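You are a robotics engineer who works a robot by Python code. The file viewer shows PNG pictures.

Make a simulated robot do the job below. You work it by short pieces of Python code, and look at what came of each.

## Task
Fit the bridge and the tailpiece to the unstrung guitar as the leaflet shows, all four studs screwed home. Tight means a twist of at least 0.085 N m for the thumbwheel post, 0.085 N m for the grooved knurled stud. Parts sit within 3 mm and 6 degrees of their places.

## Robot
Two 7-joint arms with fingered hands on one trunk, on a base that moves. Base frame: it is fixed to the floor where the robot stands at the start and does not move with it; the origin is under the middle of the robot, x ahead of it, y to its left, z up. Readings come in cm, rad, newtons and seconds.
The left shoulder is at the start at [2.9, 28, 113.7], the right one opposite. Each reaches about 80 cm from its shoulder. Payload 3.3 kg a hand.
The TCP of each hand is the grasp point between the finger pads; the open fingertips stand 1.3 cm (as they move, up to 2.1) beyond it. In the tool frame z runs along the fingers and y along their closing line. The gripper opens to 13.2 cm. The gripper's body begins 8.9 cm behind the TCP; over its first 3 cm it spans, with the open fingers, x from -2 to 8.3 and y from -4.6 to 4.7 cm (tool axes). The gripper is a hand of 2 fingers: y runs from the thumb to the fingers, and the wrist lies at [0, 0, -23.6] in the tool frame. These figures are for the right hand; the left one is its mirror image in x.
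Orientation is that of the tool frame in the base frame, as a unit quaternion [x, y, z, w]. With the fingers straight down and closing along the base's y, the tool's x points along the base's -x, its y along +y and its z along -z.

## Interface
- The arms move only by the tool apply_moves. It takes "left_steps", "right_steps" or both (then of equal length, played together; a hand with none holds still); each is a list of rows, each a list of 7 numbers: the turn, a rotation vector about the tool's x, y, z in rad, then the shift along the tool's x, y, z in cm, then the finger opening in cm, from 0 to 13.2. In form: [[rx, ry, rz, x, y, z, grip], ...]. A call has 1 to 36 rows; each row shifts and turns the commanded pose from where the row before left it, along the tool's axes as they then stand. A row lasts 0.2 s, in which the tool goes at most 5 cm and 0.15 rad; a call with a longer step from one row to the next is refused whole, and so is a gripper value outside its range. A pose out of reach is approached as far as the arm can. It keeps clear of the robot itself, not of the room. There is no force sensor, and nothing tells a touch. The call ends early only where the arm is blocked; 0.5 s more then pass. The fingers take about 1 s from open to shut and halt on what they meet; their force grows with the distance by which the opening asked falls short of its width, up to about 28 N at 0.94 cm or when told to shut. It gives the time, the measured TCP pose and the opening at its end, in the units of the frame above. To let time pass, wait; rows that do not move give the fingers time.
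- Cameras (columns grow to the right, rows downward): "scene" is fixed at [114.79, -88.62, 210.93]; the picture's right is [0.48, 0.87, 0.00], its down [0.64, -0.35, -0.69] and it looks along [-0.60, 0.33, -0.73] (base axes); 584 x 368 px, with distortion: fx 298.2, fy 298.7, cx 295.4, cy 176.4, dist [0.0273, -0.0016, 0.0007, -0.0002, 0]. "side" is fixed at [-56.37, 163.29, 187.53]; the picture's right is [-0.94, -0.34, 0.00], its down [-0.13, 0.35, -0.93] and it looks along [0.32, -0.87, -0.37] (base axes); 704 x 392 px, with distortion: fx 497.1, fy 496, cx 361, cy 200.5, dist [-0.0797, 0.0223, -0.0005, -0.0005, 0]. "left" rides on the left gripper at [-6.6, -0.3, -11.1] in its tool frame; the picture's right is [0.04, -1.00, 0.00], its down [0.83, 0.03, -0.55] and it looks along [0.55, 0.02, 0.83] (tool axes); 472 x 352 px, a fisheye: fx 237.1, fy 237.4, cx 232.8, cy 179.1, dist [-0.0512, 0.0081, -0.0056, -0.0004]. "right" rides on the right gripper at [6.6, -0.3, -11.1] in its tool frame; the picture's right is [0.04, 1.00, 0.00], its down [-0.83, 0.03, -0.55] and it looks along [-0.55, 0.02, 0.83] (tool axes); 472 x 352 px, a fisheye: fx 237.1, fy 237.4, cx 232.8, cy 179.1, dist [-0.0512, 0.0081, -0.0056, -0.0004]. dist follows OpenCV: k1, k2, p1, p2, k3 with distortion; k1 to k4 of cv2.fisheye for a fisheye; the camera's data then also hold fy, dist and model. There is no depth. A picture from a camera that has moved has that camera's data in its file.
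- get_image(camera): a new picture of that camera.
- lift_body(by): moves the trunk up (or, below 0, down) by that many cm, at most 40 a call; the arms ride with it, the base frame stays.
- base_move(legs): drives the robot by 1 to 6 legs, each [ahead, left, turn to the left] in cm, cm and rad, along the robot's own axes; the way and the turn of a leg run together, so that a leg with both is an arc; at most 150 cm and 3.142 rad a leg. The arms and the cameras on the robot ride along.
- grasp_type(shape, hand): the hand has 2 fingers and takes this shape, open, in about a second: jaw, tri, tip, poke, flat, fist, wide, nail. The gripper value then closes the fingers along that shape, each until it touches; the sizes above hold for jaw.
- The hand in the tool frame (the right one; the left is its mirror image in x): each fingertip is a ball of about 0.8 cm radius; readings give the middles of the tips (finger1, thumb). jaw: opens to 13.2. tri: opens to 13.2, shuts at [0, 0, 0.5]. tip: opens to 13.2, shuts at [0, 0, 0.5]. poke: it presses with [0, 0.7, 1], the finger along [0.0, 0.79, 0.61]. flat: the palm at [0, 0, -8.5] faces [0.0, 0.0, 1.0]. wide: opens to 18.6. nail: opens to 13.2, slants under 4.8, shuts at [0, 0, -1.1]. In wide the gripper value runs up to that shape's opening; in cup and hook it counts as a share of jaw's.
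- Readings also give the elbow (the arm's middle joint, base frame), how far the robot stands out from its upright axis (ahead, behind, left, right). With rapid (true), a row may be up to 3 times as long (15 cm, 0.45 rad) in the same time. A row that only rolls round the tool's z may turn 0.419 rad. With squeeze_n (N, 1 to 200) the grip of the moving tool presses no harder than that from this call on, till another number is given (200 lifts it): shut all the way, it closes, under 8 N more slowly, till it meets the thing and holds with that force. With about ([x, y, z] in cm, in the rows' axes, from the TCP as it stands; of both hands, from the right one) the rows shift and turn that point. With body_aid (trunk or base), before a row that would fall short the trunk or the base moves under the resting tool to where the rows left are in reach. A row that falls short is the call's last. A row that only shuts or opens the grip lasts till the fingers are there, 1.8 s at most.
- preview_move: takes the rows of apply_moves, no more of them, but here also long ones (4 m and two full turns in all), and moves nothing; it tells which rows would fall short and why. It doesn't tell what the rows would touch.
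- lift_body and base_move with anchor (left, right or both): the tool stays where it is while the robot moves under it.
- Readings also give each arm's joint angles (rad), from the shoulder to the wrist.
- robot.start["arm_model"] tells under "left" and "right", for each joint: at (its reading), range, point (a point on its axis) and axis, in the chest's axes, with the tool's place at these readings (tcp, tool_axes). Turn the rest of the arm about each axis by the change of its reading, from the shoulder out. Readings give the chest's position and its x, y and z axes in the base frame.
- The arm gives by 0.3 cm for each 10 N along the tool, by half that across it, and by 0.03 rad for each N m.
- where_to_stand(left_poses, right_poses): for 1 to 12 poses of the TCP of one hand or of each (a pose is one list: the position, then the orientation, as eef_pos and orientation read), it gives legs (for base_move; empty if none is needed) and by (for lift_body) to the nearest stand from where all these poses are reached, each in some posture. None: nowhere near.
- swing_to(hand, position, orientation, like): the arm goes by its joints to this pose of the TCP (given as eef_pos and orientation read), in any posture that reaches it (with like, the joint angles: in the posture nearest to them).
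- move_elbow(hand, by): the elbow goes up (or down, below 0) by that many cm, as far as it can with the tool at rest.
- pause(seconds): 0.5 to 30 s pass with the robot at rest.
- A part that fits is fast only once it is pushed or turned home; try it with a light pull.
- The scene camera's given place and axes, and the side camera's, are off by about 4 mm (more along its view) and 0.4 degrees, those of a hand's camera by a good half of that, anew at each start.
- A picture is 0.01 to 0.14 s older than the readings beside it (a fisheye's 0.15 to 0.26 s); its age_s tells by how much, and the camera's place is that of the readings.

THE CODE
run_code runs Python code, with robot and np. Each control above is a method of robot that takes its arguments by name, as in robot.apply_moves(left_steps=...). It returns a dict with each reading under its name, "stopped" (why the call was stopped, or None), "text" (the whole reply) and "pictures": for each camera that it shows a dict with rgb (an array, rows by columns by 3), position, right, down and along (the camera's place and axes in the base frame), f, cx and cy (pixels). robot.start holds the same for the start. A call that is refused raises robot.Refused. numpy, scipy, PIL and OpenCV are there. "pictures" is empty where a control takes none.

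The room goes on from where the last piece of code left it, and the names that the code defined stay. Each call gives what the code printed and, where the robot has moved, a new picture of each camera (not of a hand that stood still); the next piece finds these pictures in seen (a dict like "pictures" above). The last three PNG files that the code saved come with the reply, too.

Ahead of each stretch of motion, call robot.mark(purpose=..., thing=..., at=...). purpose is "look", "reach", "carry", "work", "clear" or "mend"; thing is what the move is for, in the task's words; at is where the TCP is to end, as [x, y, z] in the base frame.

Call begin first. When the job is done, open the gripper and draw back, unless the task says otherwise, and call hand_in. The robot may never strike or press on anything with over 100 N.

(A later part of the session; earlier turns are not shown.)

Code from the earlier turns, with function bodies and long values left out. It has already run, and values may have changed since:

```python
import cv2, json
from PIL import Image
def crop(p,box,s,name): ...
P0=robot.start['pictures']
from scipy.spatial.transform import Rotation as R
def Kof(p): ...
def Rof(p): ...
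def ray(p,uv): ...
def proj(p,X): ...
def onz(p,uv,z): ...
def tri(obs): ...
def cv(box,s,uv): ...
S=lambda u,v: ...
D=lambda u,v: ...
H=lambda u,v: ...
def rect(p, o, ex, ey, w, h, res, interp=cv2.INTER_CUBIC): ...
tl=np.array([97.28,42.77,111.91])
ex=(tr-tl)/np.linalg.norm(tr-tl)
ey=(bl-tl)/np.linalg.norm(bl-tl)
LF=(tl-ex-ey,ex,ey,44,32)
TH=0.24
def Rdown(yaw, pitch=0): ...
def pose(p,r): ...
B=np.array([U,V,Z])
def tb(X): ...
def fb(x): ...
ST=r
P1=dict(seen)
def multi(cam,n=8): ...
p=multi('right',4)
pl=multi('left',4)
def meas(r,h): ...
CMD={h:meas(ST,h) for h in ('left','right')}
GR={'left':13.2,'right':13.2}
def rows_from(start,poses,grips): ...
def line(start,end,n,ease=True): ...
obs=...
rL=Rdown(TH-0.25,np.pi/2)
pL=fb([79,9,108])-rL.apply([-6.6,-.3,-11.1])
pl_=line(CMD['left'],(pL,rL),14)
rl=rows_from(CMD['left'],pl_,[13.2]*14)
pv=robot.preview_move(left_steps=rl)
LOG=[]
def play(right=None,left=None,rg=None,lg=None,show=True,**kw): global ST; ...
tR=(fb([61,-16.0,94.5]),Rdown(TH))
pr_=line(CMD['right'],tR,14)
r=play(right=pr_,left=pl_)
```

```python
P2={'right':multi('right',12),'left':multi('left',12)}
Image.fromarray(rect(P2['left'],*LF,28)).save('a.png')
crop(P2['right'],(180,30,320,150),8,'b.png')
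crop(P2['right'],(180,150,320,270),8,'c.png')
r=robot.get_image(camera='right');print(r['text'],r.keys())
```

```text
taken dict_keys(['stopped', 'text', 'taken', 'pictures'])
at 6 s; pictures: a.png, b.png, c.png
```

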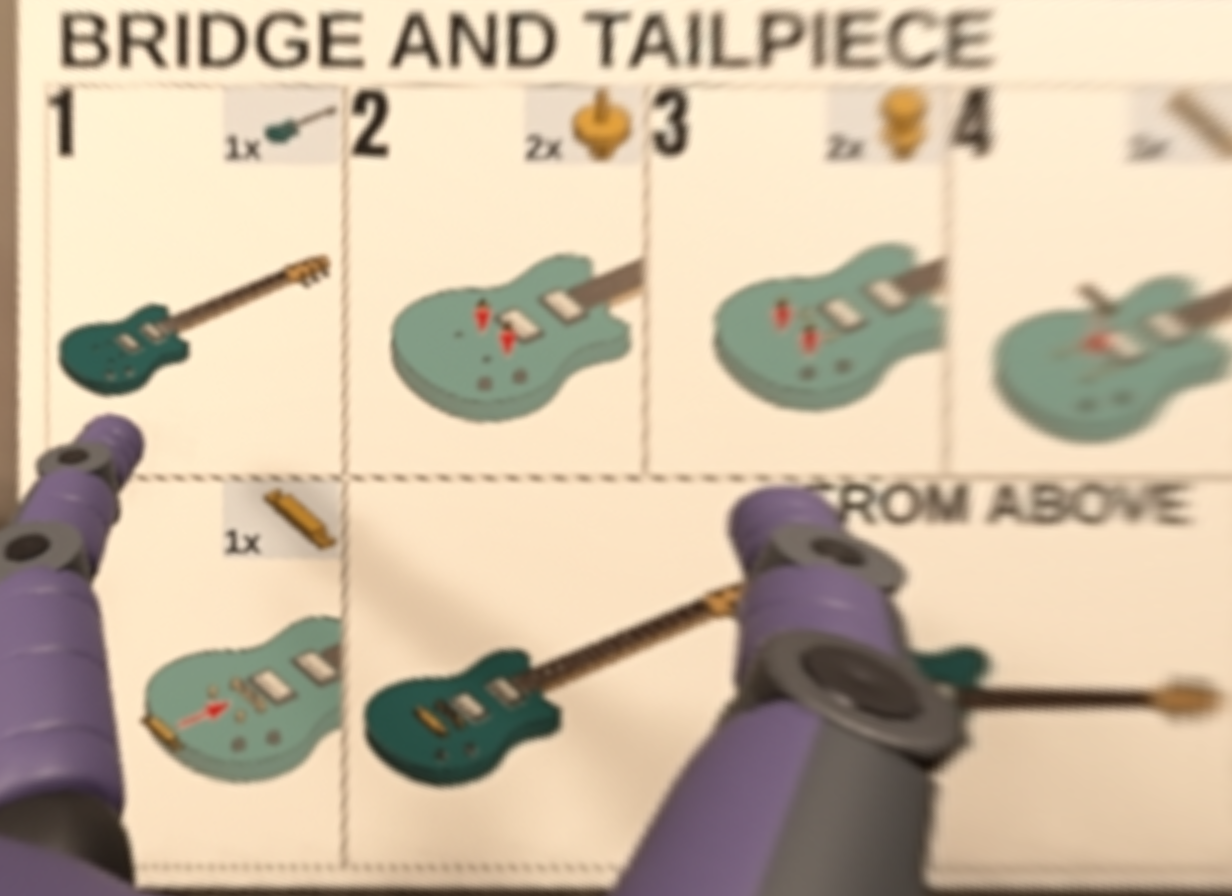

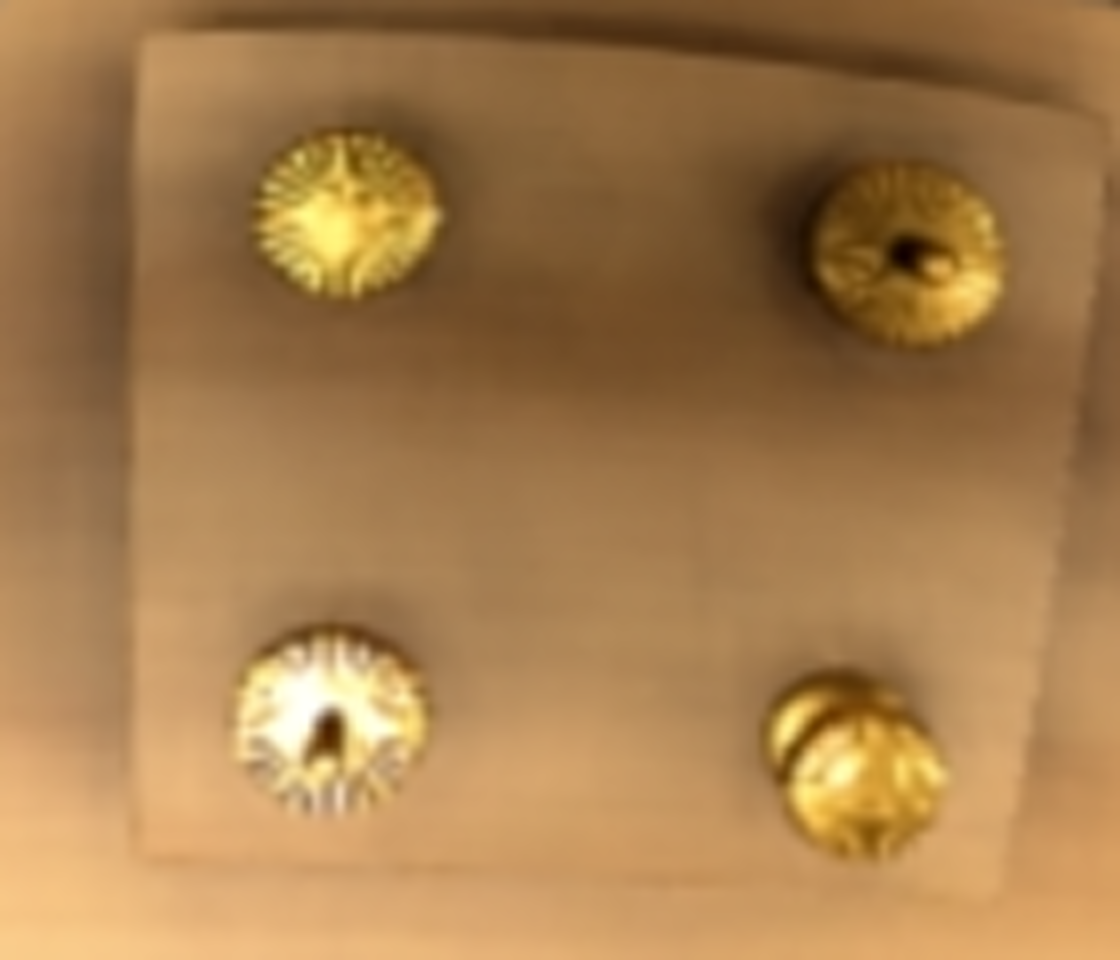

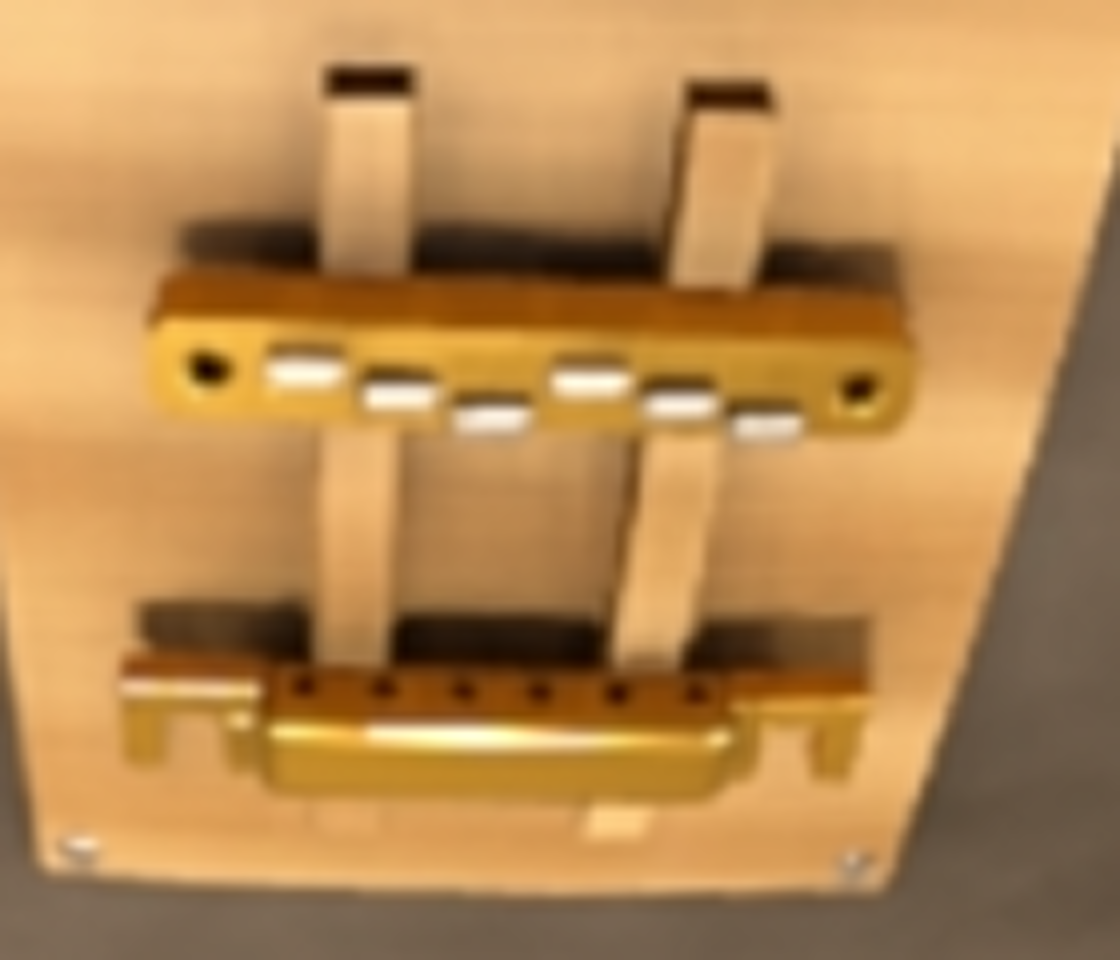

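```python
a=rect(P2['left'],tl+14*ex+1.5*ey,ex,ey,9,4,120)
b=rect(P2['left'],tl+25*ex+1.5*ey,ex,ey,9,4,120)
Image.fromarray(np.vstack([a,b])).save('a.png')
Image.fromarray(rect(P2['left'],tl+3*ex+16*ey,ex,ey,17,12,70)).save('b.png')
A1=lambda u,v:(P1['right'],cv((225,5),6,(u,v)))
A2=lambda u,v:(P2['right'],cv((180,30),8,(u,v)))
A3=lambda u,v:(P2['right'],cv((180,150),8,(u,v)))
L1=lambda u,v:(P1['left'],cv((270,0),8,(u,v)))
obs={'post_nl':[A1(456,189),H(677,151),A2(907,255)],
'post_fr':[A1(251,345),H(606,217),A2(331,722)],
'stud_nr':[A1(269,160),H(608,170),A2(346,214)],
'stud_fl':[A1(446,372),H(674,212),A2(866,783)],
'bh_r':[A1(188,600),A3(209,369)],
'bh_l':[A1(460,622),A3(858,389)],
'blk nr':[A1(190,95),A2(141,36),H(577,142)],
'blk nl':[A1(530,153),A2(1106,124),H(700,122)],
'blk fl':[A1(498,430),A2(997,897)],
'blk fr':[A1(176,395),A2(139,857)],
'scr fr':[A1(64,936),A3(79,852)],
'scr fl':[A1(462,955),A3(853,864)],
}
for k,v in obs.items():
    X,e=tri(v);print(k,tb(X),e)
crop(P2['left'],(400,250,472,352),8,'c.png')
```

```text
post_nl [ 55.68 -11.44  87.48] [[0.0, -1.4], [-0.1, -0.2], [0.2, 3.3]]
post_fr [ 60.93 -16.65  87.19] [[-1.1, -0.8], [0.1, -0.0], [1.9, 1.6]]
stud_nr [ 55.66 -16.66  88.22] [[-1.0, -1.5], [0.1, -0.1], [1.8, 3.2]]
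stud_fl [ 61.01 -11.41  87.91] [[-0.3, -0.5], [0.5, -0.3], [-0.9, 1.6]]
bh_r [ 68.02 -17.89  88.15] [[-1.0, -0.6], [1.8, 1.0]]
bh_l [ 68.1  -10.16  87.91] [[-0.5, -0.1], [0.8, 0.2]]
blk nr [ 53.89 -18.61  86.99] [[-0.9, -1.8], [3.3, 2.7], [-0.4, 0.4]]
blk nl [54.07 -9.37 86.85] [[-0.5, -2.0], [-0.5, 4.3], [0.5, -0.2]]
blk fl [62.66 -9.21 86.44] [[0.2, 0.0], [-0.3, -0.0]]
blk fr [ 62.41 -18.58  87.52] [[-1.3, -1.1], [2.4, 1.9]]
scr fr [ 79.19 -20.56  86.81] [[-0.6, -0.3], [0.9, 0.4]]
scr fl [79.41 -7.72 86.49] [[-0.3, -0.0], [0.4, 0.1]]
at 6 s; pictures: a.png, b.png, c.png
```

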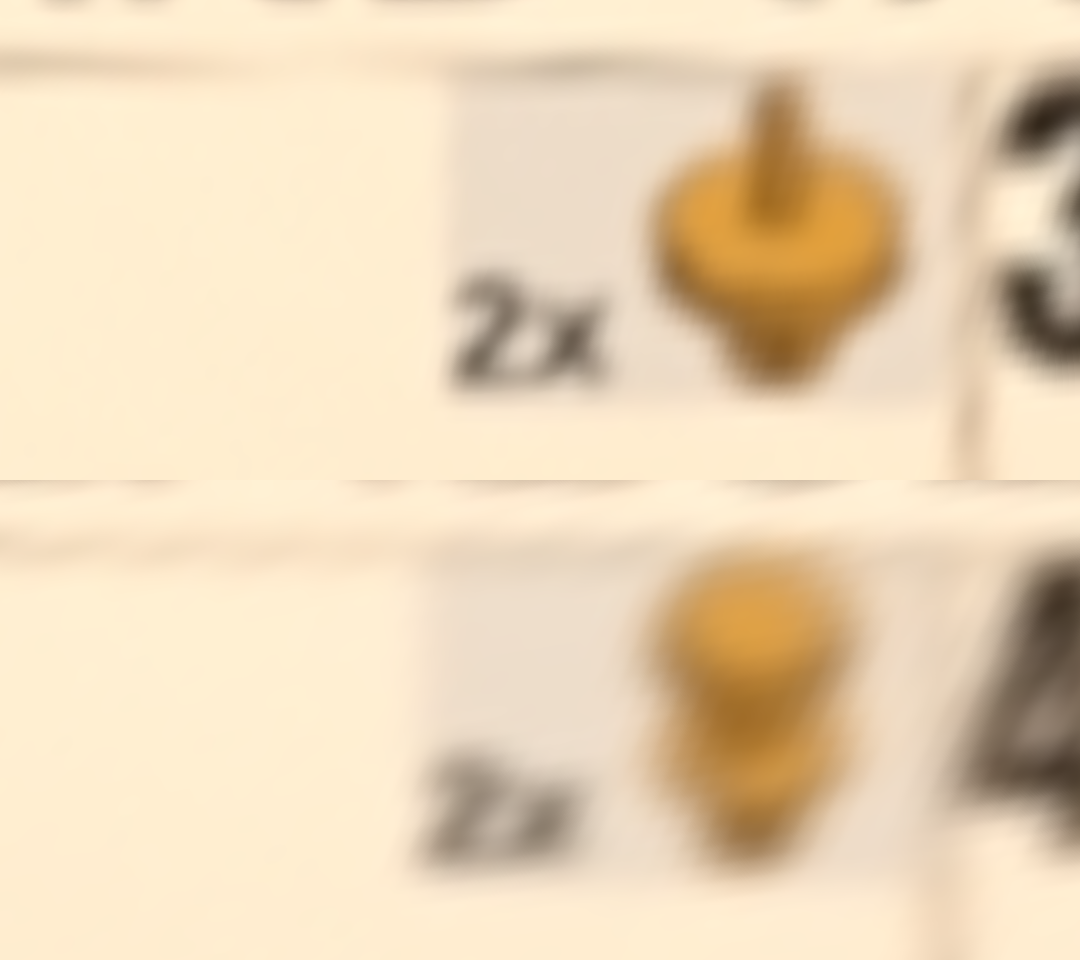

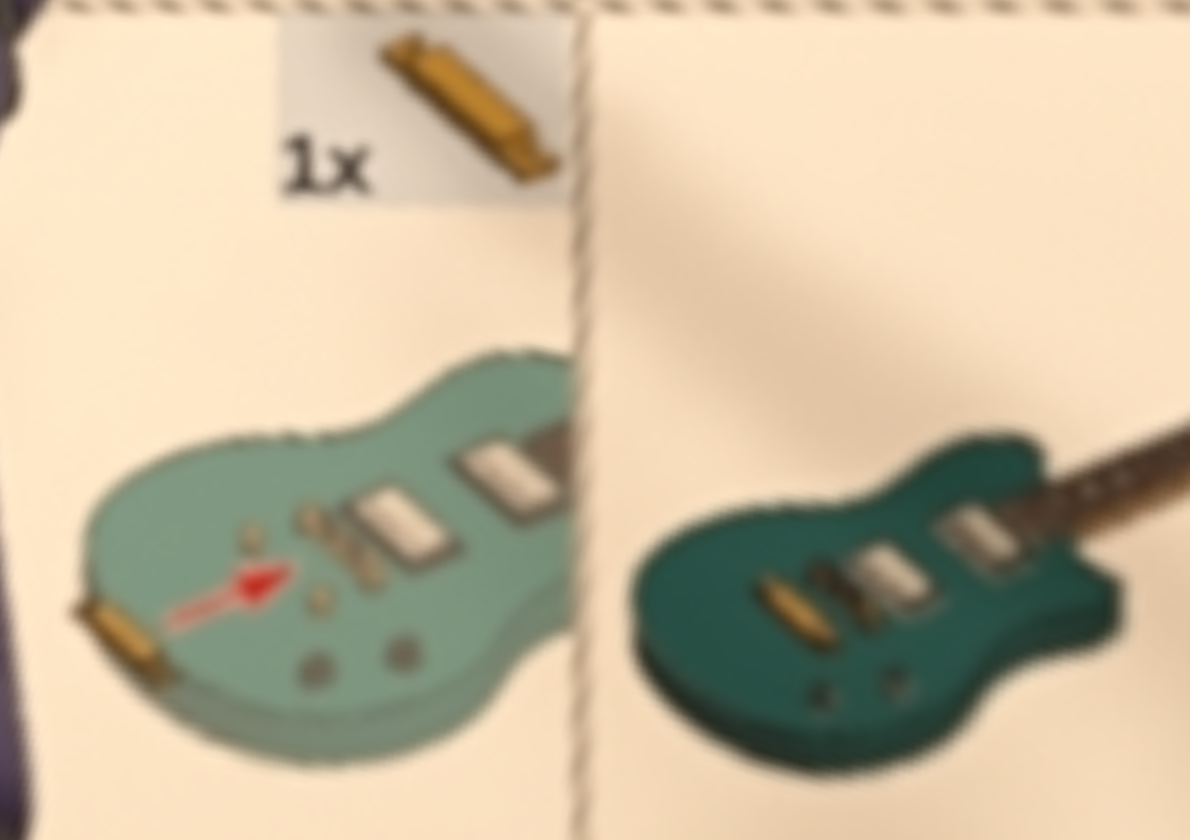

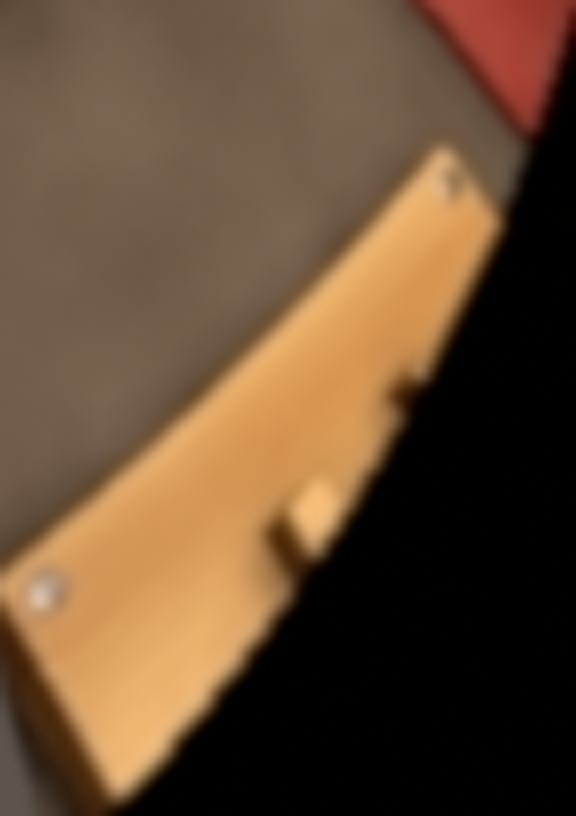

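```python
# nominal mount in the tool frame
def tool_of(p,h='right'):
    return p
pos,rot=meas(ST,'right')
p=P2['right']
print(rot.inv().apply(p['position']-pos), (Rof(p)@rot.as_matrix()).round(4).tolist())
for pp,rr in ((P0['right'],robot.start),(P1['right'],None)):
    if rr is not None:
        a,b=meas(rr,'right');print(b.inv().apply(pp['position']-a),(Rof(pp)@b.as_matrix()).round(4).tolist())
print(np.array(p['position']).tolist(),p['right'].tolist(),p['along'].tolist())
def sphere_outline(p,C,rad,n=60):
    d=np.array(C)-p['position'];L=np.linalg.norm(d);d=d/L
    a=np.cross(d,[0.3,0.5,0.8]);a/=np.linalg.norm(a);b=np.cross(d,a)
    t=np.linspace(0,2*np.pi,n);s=rad/L
    return proj(p,p['position']+L*(np.sqrt(1-s*s)*d+s*(np.cos(t)[:,None]*a+np.sin(t)[:,None]*b)))
def view(p,box,s,curves=(),pts=(),gamma=1.0,grid=False):
    im=p['rgb'][box[1]:box[3],box[0]:box[2]].astype(np.float32)/255
    im=cv2.resize(im,None,fx=s,fy=s,interpolation=cv2.INTER_CUBIC)
    im=(np.clip(im,0,1)**gamma*255).astype(np.uint8).copy()
    f=lambda uv:(np.array(uv)-box[:2]+.5)*s-.5
    for c in curves:
        col=(255,0,0)
        if isinstance(c,tuple): c,col=c
        cv2.polylines(im,[np.round(f(c)*8).astype(np.int32)],False,col,1,cv2.LINE_AA,3)
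    for q in pts:
        x,y=np.round(f(q)).astype(int);cv2.drawMarker(im,(int(x),int(y)),(0,255,0),cv2.MARKER_CROSS,9,1)
    return im
def save(im,n): Image.fromarray(im).save(n)
cs=[sphere_outline(p,pos+rot.apply(t),0.8) for t in ST['right_fingertips']]
save(np.hstack([view(p,(80,135,140,205),10,cs,gamma=.5),view(p,(325,140,385,210),10,cs,gamma=.5)]),'a.png')
```

```text
[  6.48  -0.3  -11.01] [[0.0428, 0.9991, 0.0003], [-0.832, 0.0358, -0.5536], [-0.5531, 0.0235, 0.8328]]
[  6.6   -0.27 -11.1 ] [[0.0429, 0.9991, -0.0004], [-0.8331, 0.0355, -0.552], [-0.5515, 0.024, 0.8338]]
[56.62, -2.75, 105.69] [-0.2815, 0.9595, 0.0] [0.5296, 0.1554, -0.8339]
at 6 s; pictures: a.png
```

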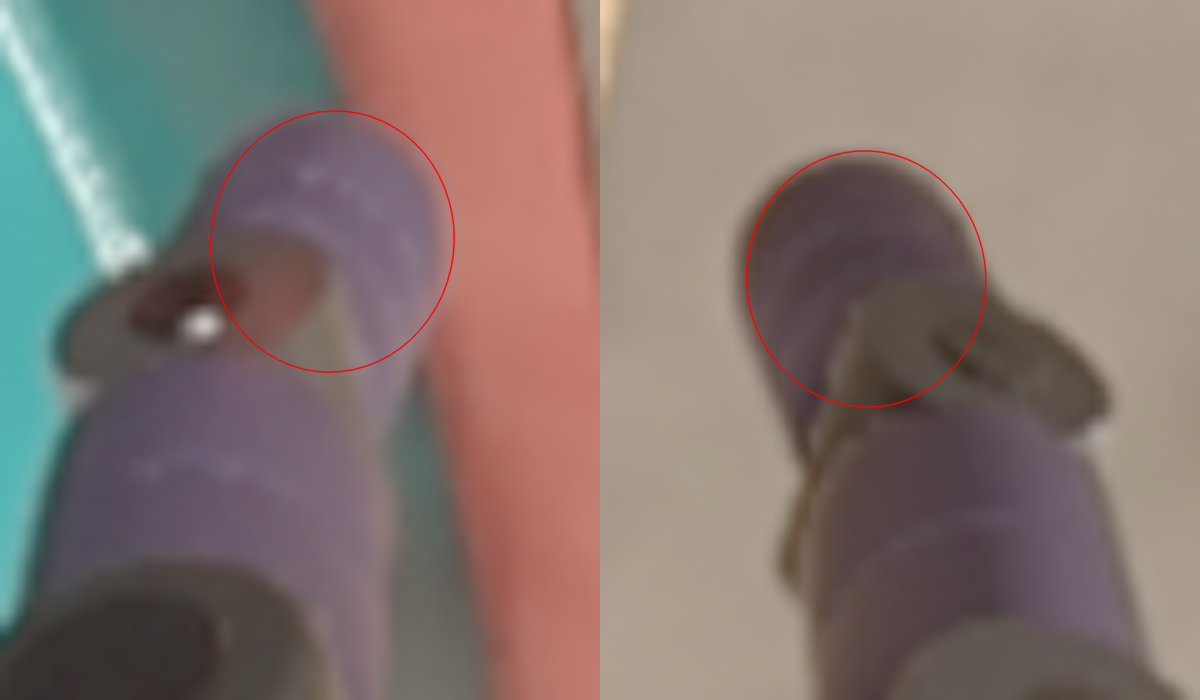

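```python
from scipy.optimize import least_squares
from scipy.ndimage import map_coordinates
tm=np.array([6.6,-0.28,-11.1])
Rm=np.array([[0.0420,0.9991,0.0],[-0.8329,0.0350,-0.5523],[-0.5518,0.0232,0.8336]])
u_,s_,vt_=np.linalg.svd(Rm);Rm=u_@vt_      # tool->cam nominal
def toolpose(p):
    if '_tool' in p: return p['_tool']
    Rt=Rof(p).T@Rm
    return np.array(p['position'])-Rt@tm,R.from_matrix(Rt)
CAL=np.zeros(6)
def fix(p,cal=None):
    cal=CAL if cal is None else cal
    t,r=toolpose(p);q=dict(p);q['_tool']=(t,r)
    Rc=R.from_rotvec(cal[3:]).as_matrix()@Rm@r.as_matrix().T
    q['position']=t+r.apply(tm+cal[:3]);q['right'],q['down'],q['along']=Rc
    return q
t,r_=toolpose(P2['right']);print(tb(t),(r_*CMD['right'][1].inv()).as_rotvec()*1000)
p=fix(P2['right'])
cs=[sphere_outline(p,t+r_.apply(x),0.8) for x in ST['right_fingertips']]
save(np.hstack([view(p,(80,135,140,205),10,cs,gamma=.5),view(p,(325,140,385,210),10,cs,gamma=.5)]),'a.png')
p=fix(P1['right']);t,r_=toolpose(p)
cs=[sphere_outline(p,t+r_.apply(x),0.8) for x in ST['right_fingertips']]
save(np.hstack([view(p,(80,135,140,205),10,cs,gamma=.5),view(p,(325,140,385,210),10,cs,gamma=.5)]),'b.png')
print(tb(t))
```

```text
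[ 60.94 -15.83  94.59] [-0.11  0.46  3.35]
[ 64.86 -21.56 113.73]
at 6 s; pictures: a.png, b.png
```

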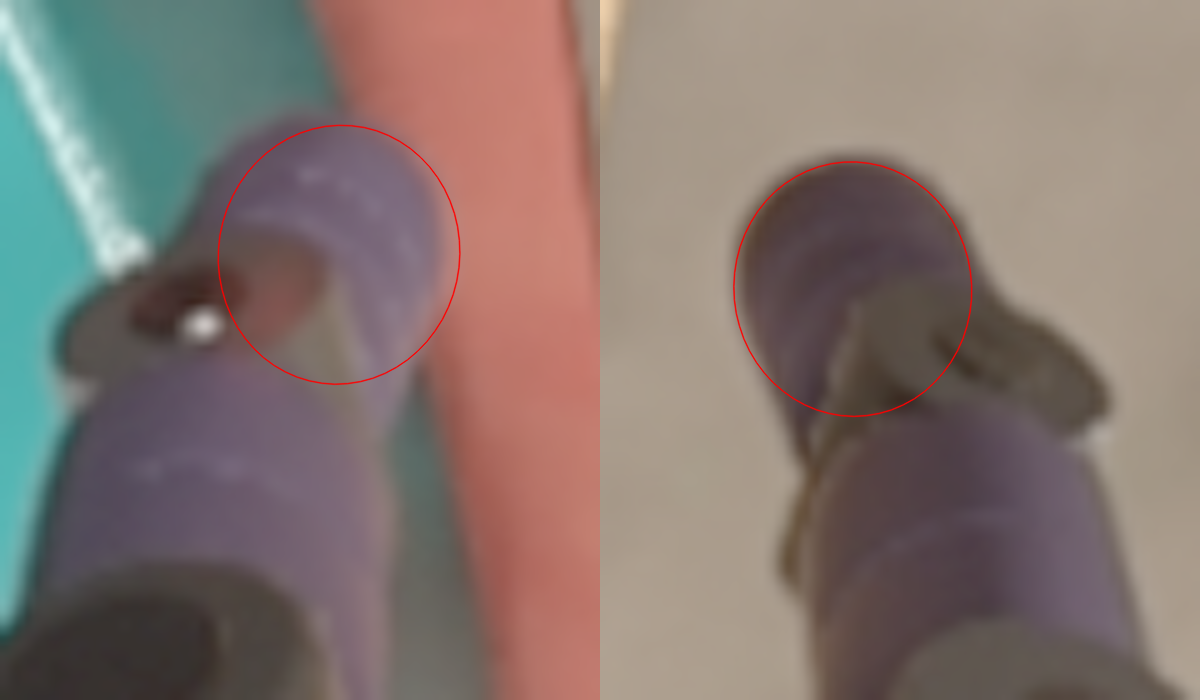

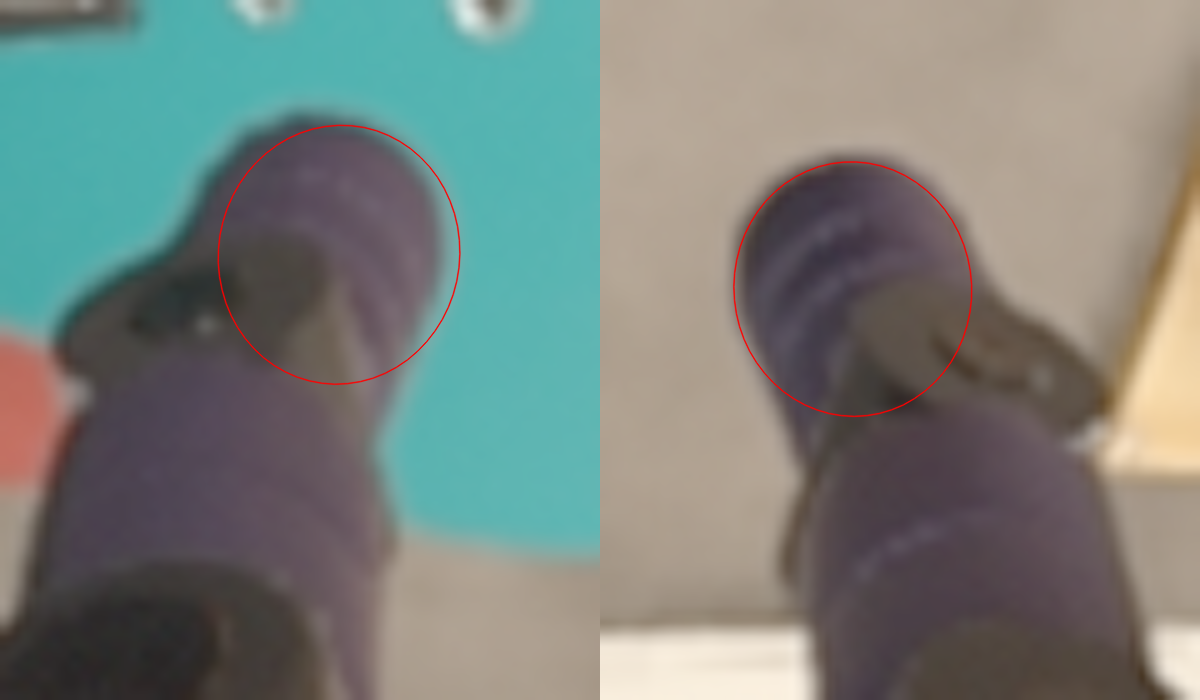

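```python
save(view(P0['right'],(270,168,350,268),11),'a.png')
save(view(P1['right'],(228,8,332,98),11),'b.png')
save(view(P2['right'],(160,10,350,160),6),'c.png')
```

```text
at 6 s; pictures: a.png, b.png, c.png
```

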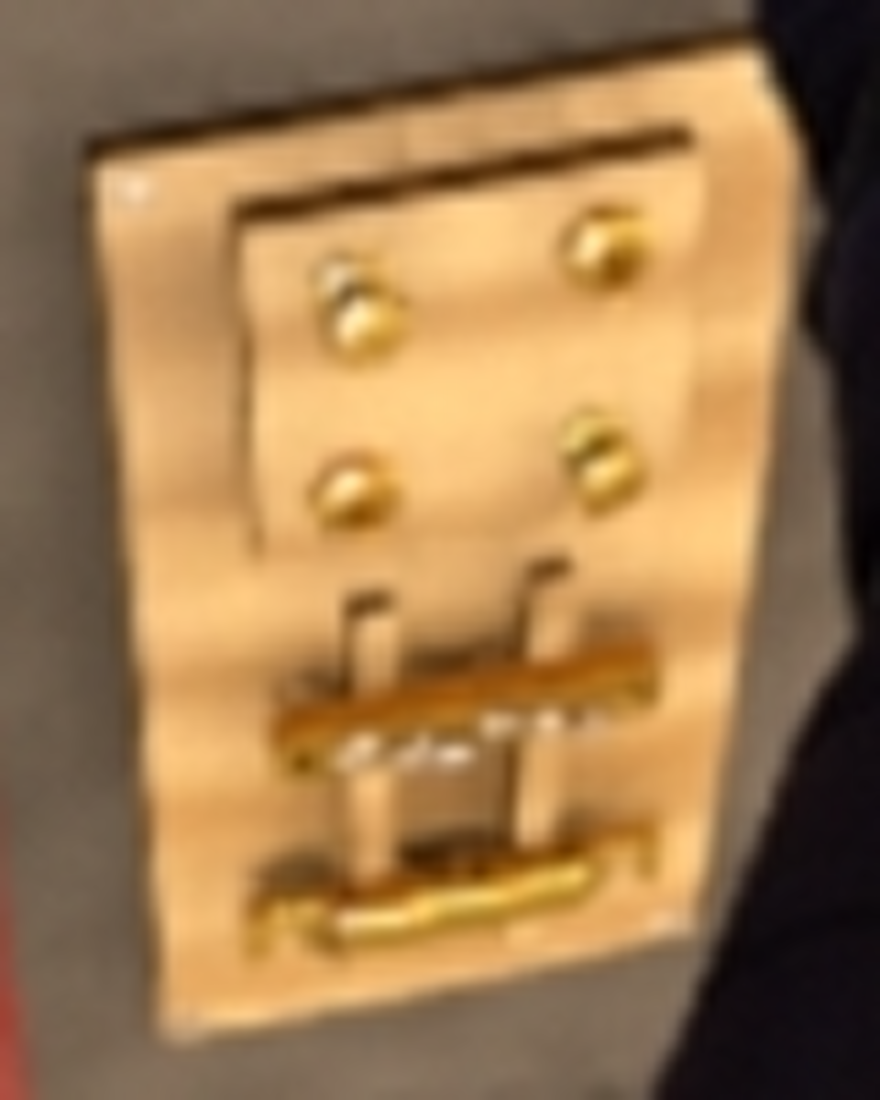

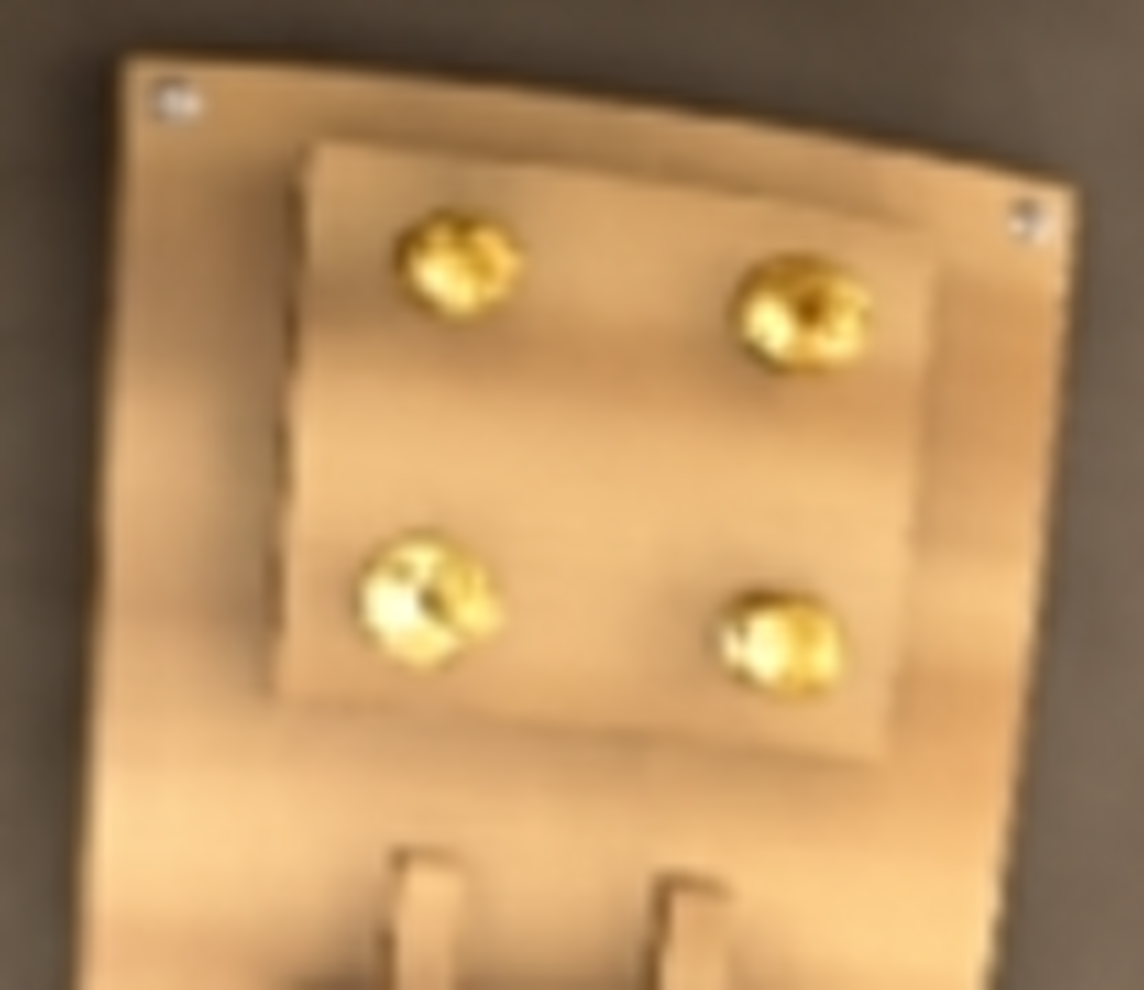

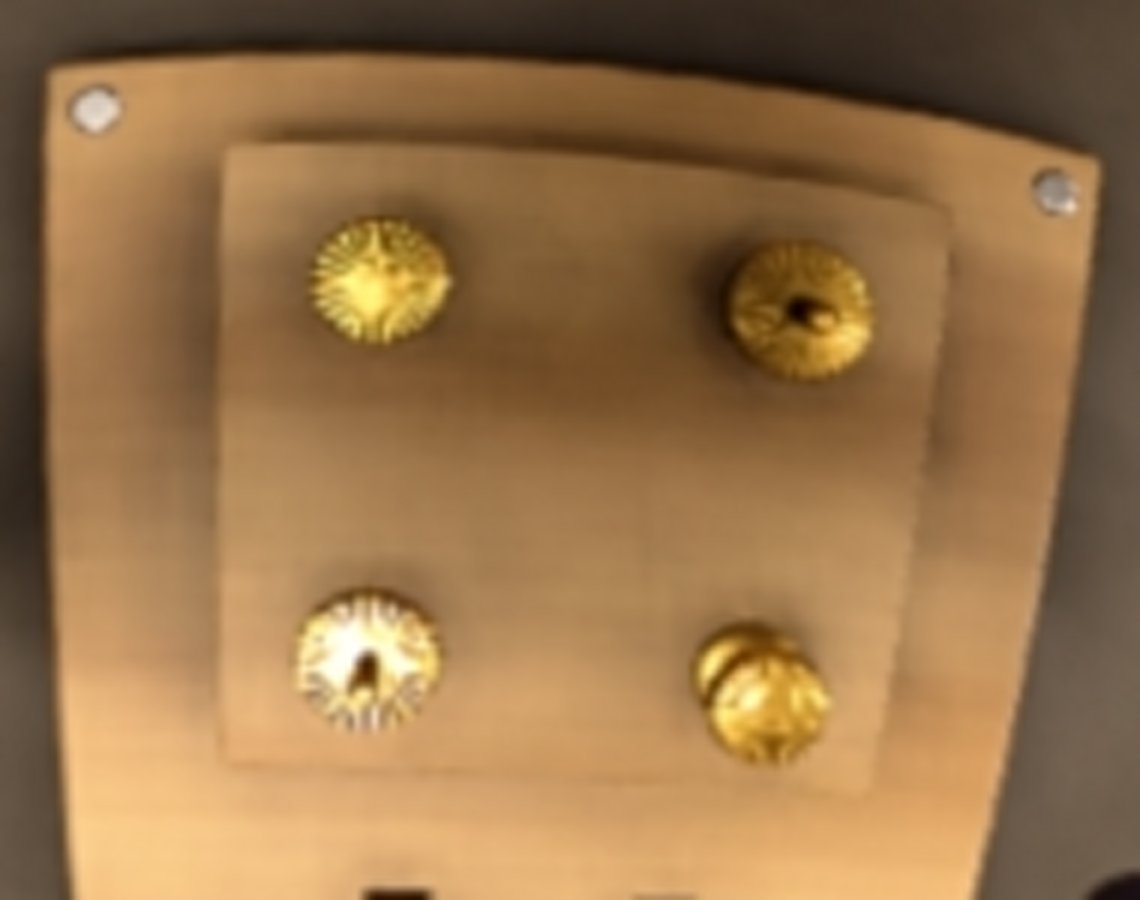

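```python
sdm=multi('side',16)
P2['side']=sdm;P2['scene']=multi('scene',16)
save(view(P0['side'],(180,235,260,270),14),'a.png')
save(view(P1['right'],(60,25,170,150),9),'b.png')
save(view(P2['right'],(0,90,70,240),7),'c.png')
```

```text
at 6 s; pictures: a.png, b.png, c.png
```

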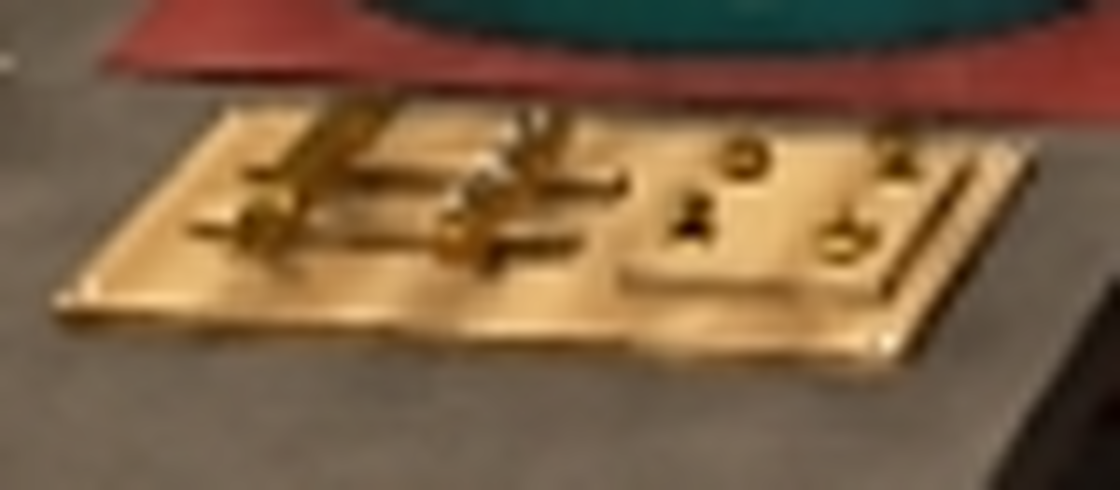

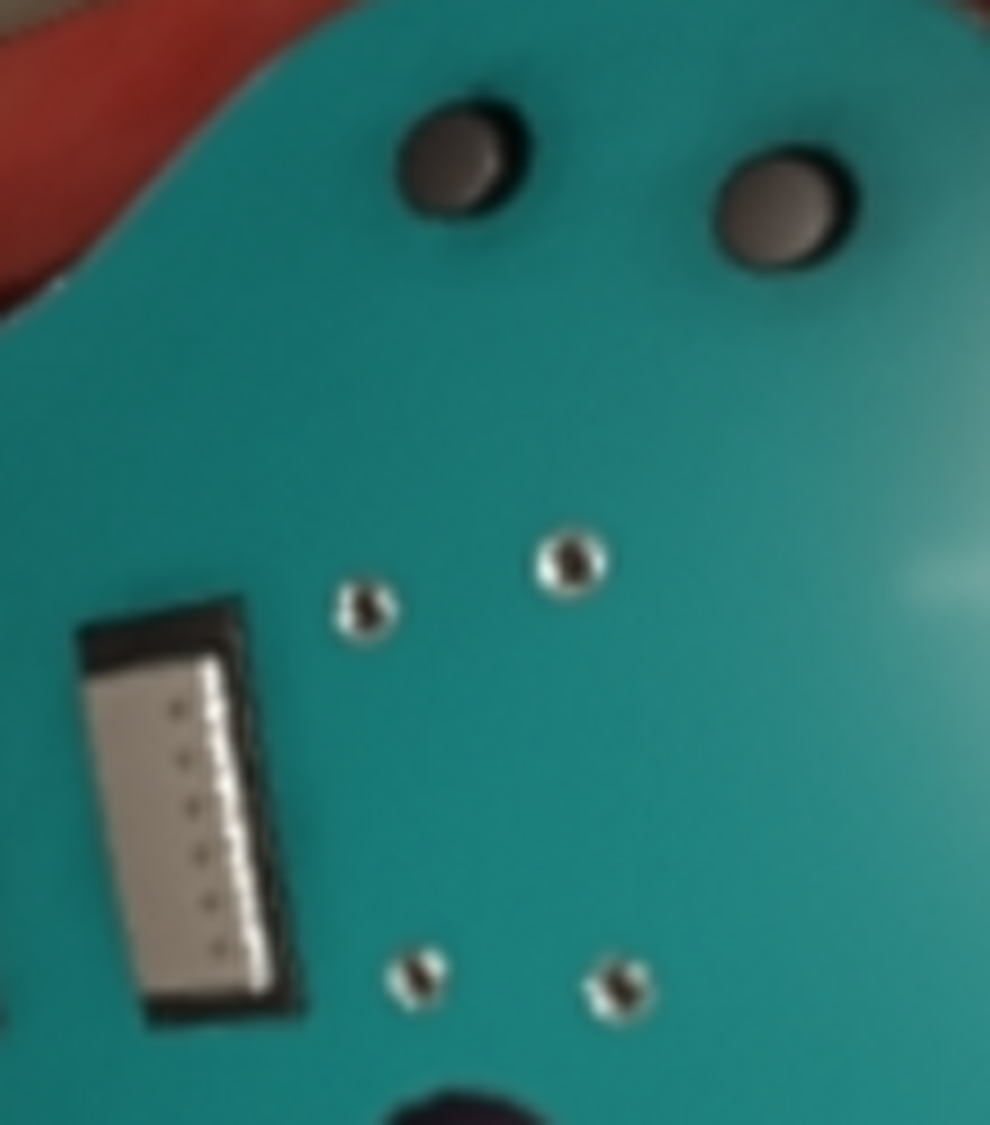

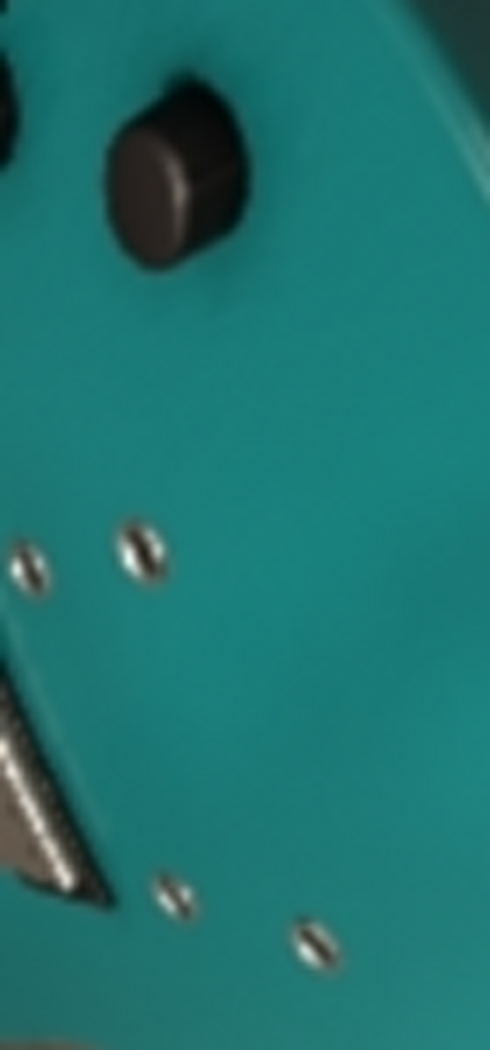

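```python
PICS={'r0':P0['right'],'r1':P1['right'],'r2':P2['right']}
OBS=[]
def add(pic,box,s,d,sig=0.4):
    for k,uv in d.items(): OBS.append((pic,k,cv(box,s,uv),sig))
add('r0',(270,168),11,{'scr_nr':(133,189),'scr_fr':(186,1025),'scr_fl':(668,920),'blk_nr':(243,228),'blk_nl':(700,152),'stud_nr':(366,325),'stud_fl':(607,480),'post_nl':(607,252),'post_fr':(353,497),'bh_r':(300,762)},0.5)
add('r0',(100,140),3,{'pn':(263,329),'sn':(318,321),'pf':(292,383),'sf':(345,381)},0.5)
add('r1',(228,8),11,{'scr_nr':(177,101),'scr_nl':(1028,220),'blk_nr':(313,142),'blk_nl':(940,233),'blk_fl':(886,760),'blk_fr':(285,695),'stud_nr':(461,264),'stud_fl':(785,645),'post_nl':(805,314),'post_fr':(424,601),'tray_nr':(125,57),'tray_nl':(1077,187)})
add('r1',(225,5),6,{'bh_r':(188,600),'bh_l':(460,622),'scr_fr':(64,936),'scr_fl':(462,955)})
add('r1',(60,25),9,{'pn':(366,610),'sn':(571,564),'pf':(418,977),'sf':(619,990),'k1':(450,162),'k2':(779,209)},0.25)
add('r2',(160,10),6,{'scr_nr':(96,108),'scr_nl':(1056,191),'blk_nr':(226,147),'blk_nl':(952,212),'blk_fl':(868,793),'blk_fr':(224,762),'stud_nr':(380,280),'stud_fl':(769,707),'post_nl':(800,311),'post_fr':(368,662),'tray_nr':(47,69),'tray_nl':(1101,159)})
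add('r2',(180,150),8,{'bh_r':(209,369),'bh_l':(858,389),'scr_fr':(79,852),'scr_fl':(853,864)})
add('r2',(0,90),7,{'pn':(29,569),'sn':(142,552),'pf':(175,897),'sf':(316,944),'k2':(146,193)},0.3)
TIPS=[([0.0,-7.45,0.5],np.array([80+(320+.5)/10-.5,135+(243+.5)/10-.5])),([0.0,7.4,0.5],np.array([325+(254+.5)/10-.5,140+(280+.5)/10-.5]))]
def nudge(p,d):
    t,r=toolpose(p);q=dict(p);q['_tool']=(t+d[:3],R.from_rotvec(d[3:])*r);return q
def BA(verbose=True,sp=0.05,sr=0.0012,tipsig=0.8):
    global CAL,PT,DEL
    names=sorted({k for _,k,_,_ in OBS if sum(o[1]==k for o in OBS)>1});pn=list(PICS)
    ob=[o for o in OBS if o[1] in names]
    X0=[tri([(fix(PICS[p]),uv) for p,k,uv,_ in ob if k==n])[0] for n in names]
    x0=np.r_[CAL,np.zeros(6*len(pn)),np.ravel(X0)]
    idx={p:[(names.index(k),uv,s) for pp,k,uv,s in ob if pp==p] for p in pn}
    def f(x,det=False):
        cal=x[:6];d=x[6:6+6*len(pn)].reshape(-1,6);X=x[6+6*len(pn):].reshape(-1,3)
        res=[cal[:3]/0.2,cal[3:]/0.004,(d[:,:3]/sp).ravel(),(d[:,3:]/sr).ravel()];out={}
        for i,p in enumerate(pn):
            if not idx[p]: continue
            q=fix(nudge(PICS[p],d[i]),cal)
            e=proj(q,X[[a for a,_,_ in idx[p]]])-np.array([b for _,b,_ in idx[p]])
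            res.append((e/np.array([c for _,_,c in idx[p]])[:,None]).ravel());out[p]=e
        q=fix(PICS[pn[0]],cal);t,r=q['_tool']
        e=np.array([proj(q,t+r.apply(a))-b for a,b in TIPS]);res.append(e.ravel()/tipsig);out['tips']=e
        return out if det else np.concatenate(res)
    s=least_squares(f,x0,loss='soft_l1',f_scale=2,x_scale='jac')
    CAL=s.x[:6].copy();DEL=dict(zip(pn,s.x[6:6+6*len(pn)].reshape(-1,6)))
    PT=dict(zip(names,tb(s.x[6+6*len(pn):].reshape(-1,3))))
    sd=np.sqrt(np.diag(np.linalg.inv(s.jac.T@s.jac)))
    if verbose:
        print('cal',CAL[:3],CAL[3:]*1000,'sd',sd[:3],sd[3:6]*1000)
        o=f(s.x,True)
        for p in pn:
            if p in o: print(p,'d',tb(DEL[p][:3]),DEL[p][3:]*1000,'rms',np.sqrt((o[p]**2).mean()).round(2),'max',np.abs(o[p]).max().round(2))
        print('tips',o['tips'].ravel())
        for i,n in enumerate(names): print(n,PT[n],sd[6+6*len(pn)+3*i:][:3])
BA()
```

```text
cal [-0.1  0.  -0. ] [-0.34 -3.48  1.37] sd [0.06 0.06 0.07] [2.71 2.73 2.83]
r0 d [0.06 0.01 0.05] [ 0.37 -1.89  0.69] rms 0.21 max 0.52
r1 d [-0.48 -0.09  0.04] [-1.47  1.3  -1.78] rms 0.18 max 0.64
r2 d [ 0.08  0.08 -0.16] [0.7  0.33 1.26] rms 0.12 max 0.36
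tips [-0.05 -0.08 -0.2   0.21]
bh_l [ 67.43 -10.4   88.8 ] [0.14 0.13 0.25]
bh_r [ 67.53 -17.81  88.7 ] [0.14 0.1  0.22]
blk_fl [62.1  -9.63 87.94] [0.12 0.15 0.31]
blk_fr [ 62.11 -18.52  88.06] [0.12 0.09 0.25]
blk_nl [53.84 -9.63 87.87] [0.09 0.11 0.22]
blk_nr [ 53.86 -18.6   87.76] [0.08 0.09 0.2 ]
k2 [ 58.05 -34.04  91.93] [0.1  0.11 0.17]
pf [ 71.84 -43.14  90.71] [0.16 0.14 0.2 ]
pn [ 64.45 -43.17  90.7 ] [0.14 0.14 0.18]
post_fr [ 60.59 -16.64  88.11] [0.11 0.09 0.23]
post_nl [ 55.51 -11.59  88.2 ] [0.08 0.1  0.23]
scr_fl [78.72 -7.82 86.96] [0.2  0.17 0.26]
scr_fr [ 78.73 -20.4   87.05] [0.21 0.12 0.25]
scr_nl [53.24 -8.22 87.87] [0.19 0.38 0.93]
scr_nr [ 53.21 -20.44  86.89] [0.09 0.09 0.2 ]
sf [ 72.24 -38.68  90.67] [0.16 0.13 0.19]
sn [ 64.03 -38.67  90.72] [0.13 0.12 0.18]
stud_fl [ 60.51 -11.6   89.12] [0.1  0.11 0.24]
stud_nr [ 55.53 -16.63  89.  ] [0.08 0.08 0.21]
tray_nl [52.54 -7.37 87.4 ] [0.21 0.36 0.86]
tray_nr [ 52.57 -21.17  86.73] [0.09 0.1  0.29]
at 6 s; pictures: none, as the robot has not moved
```

```python
LOOSE={'r0':np.array([1,1,0.05,0.0012,0.0012,0.01])}
def BA(verbose=True,sp=0.05,sr=0.0012,tipsig=0.8,only=None):
    global CAL,PT,DEL
    names=sorted({k for _,k,_,_ in OBS if sum(o[1]==k for o in OBS)>1});pn=list(PICS)
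    ob=[o for o in OBS if o[1] in names]
    X0=[tri([(fix(PICS[p]),uv) for p,k,uv,_ in ob if k==n])[0] for n in names]
    x0=np.r_[CAL,np.zeros(6*len(pn)),np.ravel(X0)]
    idx={p:[(names.index(k),uv,s) for pp,k,uv,s in ob if pp==p] for p in pn}
    SG=np.array([LOOSE.get(p,[sp]*3+[sr]*3) for p in pn])
    base={p:dict(PICS[p],_tool=toolpose(PICS[p])) for p in pn}
    def f(x,det=False):
        cal=x[:6];d=x[6:6+6*len(pn)].reshape(-1,6);X=x[6+6*len(pn):].reshape(-1,3)
        res=[cal[:3]/0.2,cal[3:]/0.004,(d/SG).ravel()];out={}
        for i,p in enumerate(pn):
            if not idx[p]: continue
            q=fix(nudge(base[p],d[i]),cal)
            e=proj(q,X[[a for a,_,_ in idx[p]]])-np.array([b for _,b,_ in idx[p]])
            res.append((e/np.array([c for _,_,c in idx[p]])[:,None]).ravel());out[p]=e
        q=fix(base[pn[0]],cal);t,r=q['_tool']
        e=np.array([proj(q,t+r.apply(a))-b for a,b in TIPS]);res.append(e.ravel()/tipsig);out['tips']=e
        return out if det else np.concatenate(res)
    s=least_squares(f,x0,x_scale='jac')
    CAL=s.x[:6].copy();DEL=dict(zip(pn,s.x[6:6+6*len(pn)].reshape(-1,6)))
    PT=dict(zip(names,tb(s.x[6+6*len(pn):].reshape(-1,3))))
    sd=np.sqrt(np.diag(np.linalg.inv(s.jac.T@s.jac)))
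    if verbose:
        print('cost',round(s.cost,1),'cal',CAL[:3],CAL[3:]*1000,'sd',sd[:3],sd[3:6]*1000)
        o=f(s.x,True)
        for p in pn:
            if p in o: print(p,'d',tb(DEL[p][:3]),DEL[p][3:]*1000,'rms',np.sqrt((o[p]**2).mean()).round(2),'max',np.abs(o[p]).max().round(2))
        print('tips',o['tips'].ravel())
        for i,n in enumerate(names):
            if only is None or n in only: print(n,PT[n],sd[6+6*len(pn)+3*i:][:3])
BA()
for k in ('seen1',): pass
print(P1['right']['position'],P1['right']['along'],P1['right']['right'])
```

```text
cost 36.6 cal [-0.21 -0.01 -0.06] [-9.86 -4.47  3.51] sd [0.05 0.06 0.07] [2.4  3.01 2.76]
r0 d [ 1.02 -0.08  0.06] [ 0.05 -1.16  3.39] rms 0.26 max 0.52
r1 d [-0.19 -0.05 -0.03] [-0.9   2.23 -1.36] rms 0.17 max 0.52
r2 d [ 0.18  0.05 -0.02] [ 0.35 -0.14  2.01] rms 0.11 max 0.31
tips [ 0.03 -0.33 -0.08  0.55]
bh_l [ 67.35 -10.48  89.02] [0.12 0.11 0.21]
bh_r [ 67.46 -17.82  88.96] [0.12 0.07 0.18]
blk_fl [62.06 -9.73 88.22] [0.1  0.13 0.28]
blk_fr [ 62.09 -18.54  88.38] [0.11 0.07 0.22]
blk_nl [53.9  -9.83 88.41] [0.08 0.1  0.23]
blk_nr [ 53.94 -18.64  88.28] [0.08 0.07 0.2 ]
k2 [ 58.16 -33.9   92.26] [0.09 0.09 0.14]
pf [ 71.78 -42.8   90.97] [0.15 0.12 0.17]
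pn [ 64.49 -42.85  91.04] [0.13 0.12 0.16]
post_fr [ 60.57 -16.68  88.5 ] [0.09 0.07 0.21]
post_nl [ 55.54 -11.74  88.71] [0.07 0.09 0.23]
scr_fl [78.5  -7.9  87.11] [0.18 0.15 0.21]
scr_fr [ 78.52 -20.34  87.22] [0.18 0.1  0.19]
scr_nl [53.26 -8.26 87.98] [0.18 0.34 0.85]
scr_nr [ 53.3  -20.45  87.42] [0.08 0.08 0.19]
sf [ 72.18 -38.42  90.92] [0.14 0.11 0.16]
sn [ 64.07 -38.43  91.05] [0.11 0.1  0.15]
stud_fl [ 60.48 -11.72  89.48] [0.09 0.1  0.22]
stud_nr [ 55.59 -16.69  89.48] [0.07 0.07 0.2 ]
tray_nl [52.55 -7.4  87.49] [0.21 0.35 0.83]
tray_nr [ 52.66 -21.18  87.21] [0.08 0.09 0.28]
[ 61.82  -7.38 124.85] [ 0.53  0.16 -0.84] [-0.28  0.96  0.  ]
at 6 s; pictures: none, as the robot has not moved
```

```python
LOOSE={'r0':np.array([.3,.3,.2,0.002,0.002,0.004]),'r1':np.array([.3,.3,.2,0.002,0.002,0.004])}
def snap(name,n=12):
    p=multi('right',n);PICS[name]=p
    t,r=toolpose(p)
    print(name,'tool',tb(t),'-cmd',tb(t-CMD['right'][0]),'drot',((r*CMD['right'][1].inv()).as_rotvec()@B.T*1000).round(1))
    return p
robot.mark(purpose="reach",thing="thumbwheel post",at=[float(a) for a in fb([60.55,-16.9,89.4])])
ps=line(CMD['right'],(fb([60.55,-16.9,91.2]),Rdown(TH)),5)
r=play(right=ps,rg=[11,8.5,6,4.2,3.6])
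```

```text
right t 7.9 cmd [ 60.55 -16.9   91.2 ] meas [ 60.41 -16.87  91.21] drot [0. 2. 4.] open 7.03 tips [[0.01, 3.75, 0.51], [-0.03, -4.47, 0.51]] j [2.217, 0.232, -1.979, 2.059, -1.07, 0.396, 1.808]
at 8 s; pictures: scene, right, side
```

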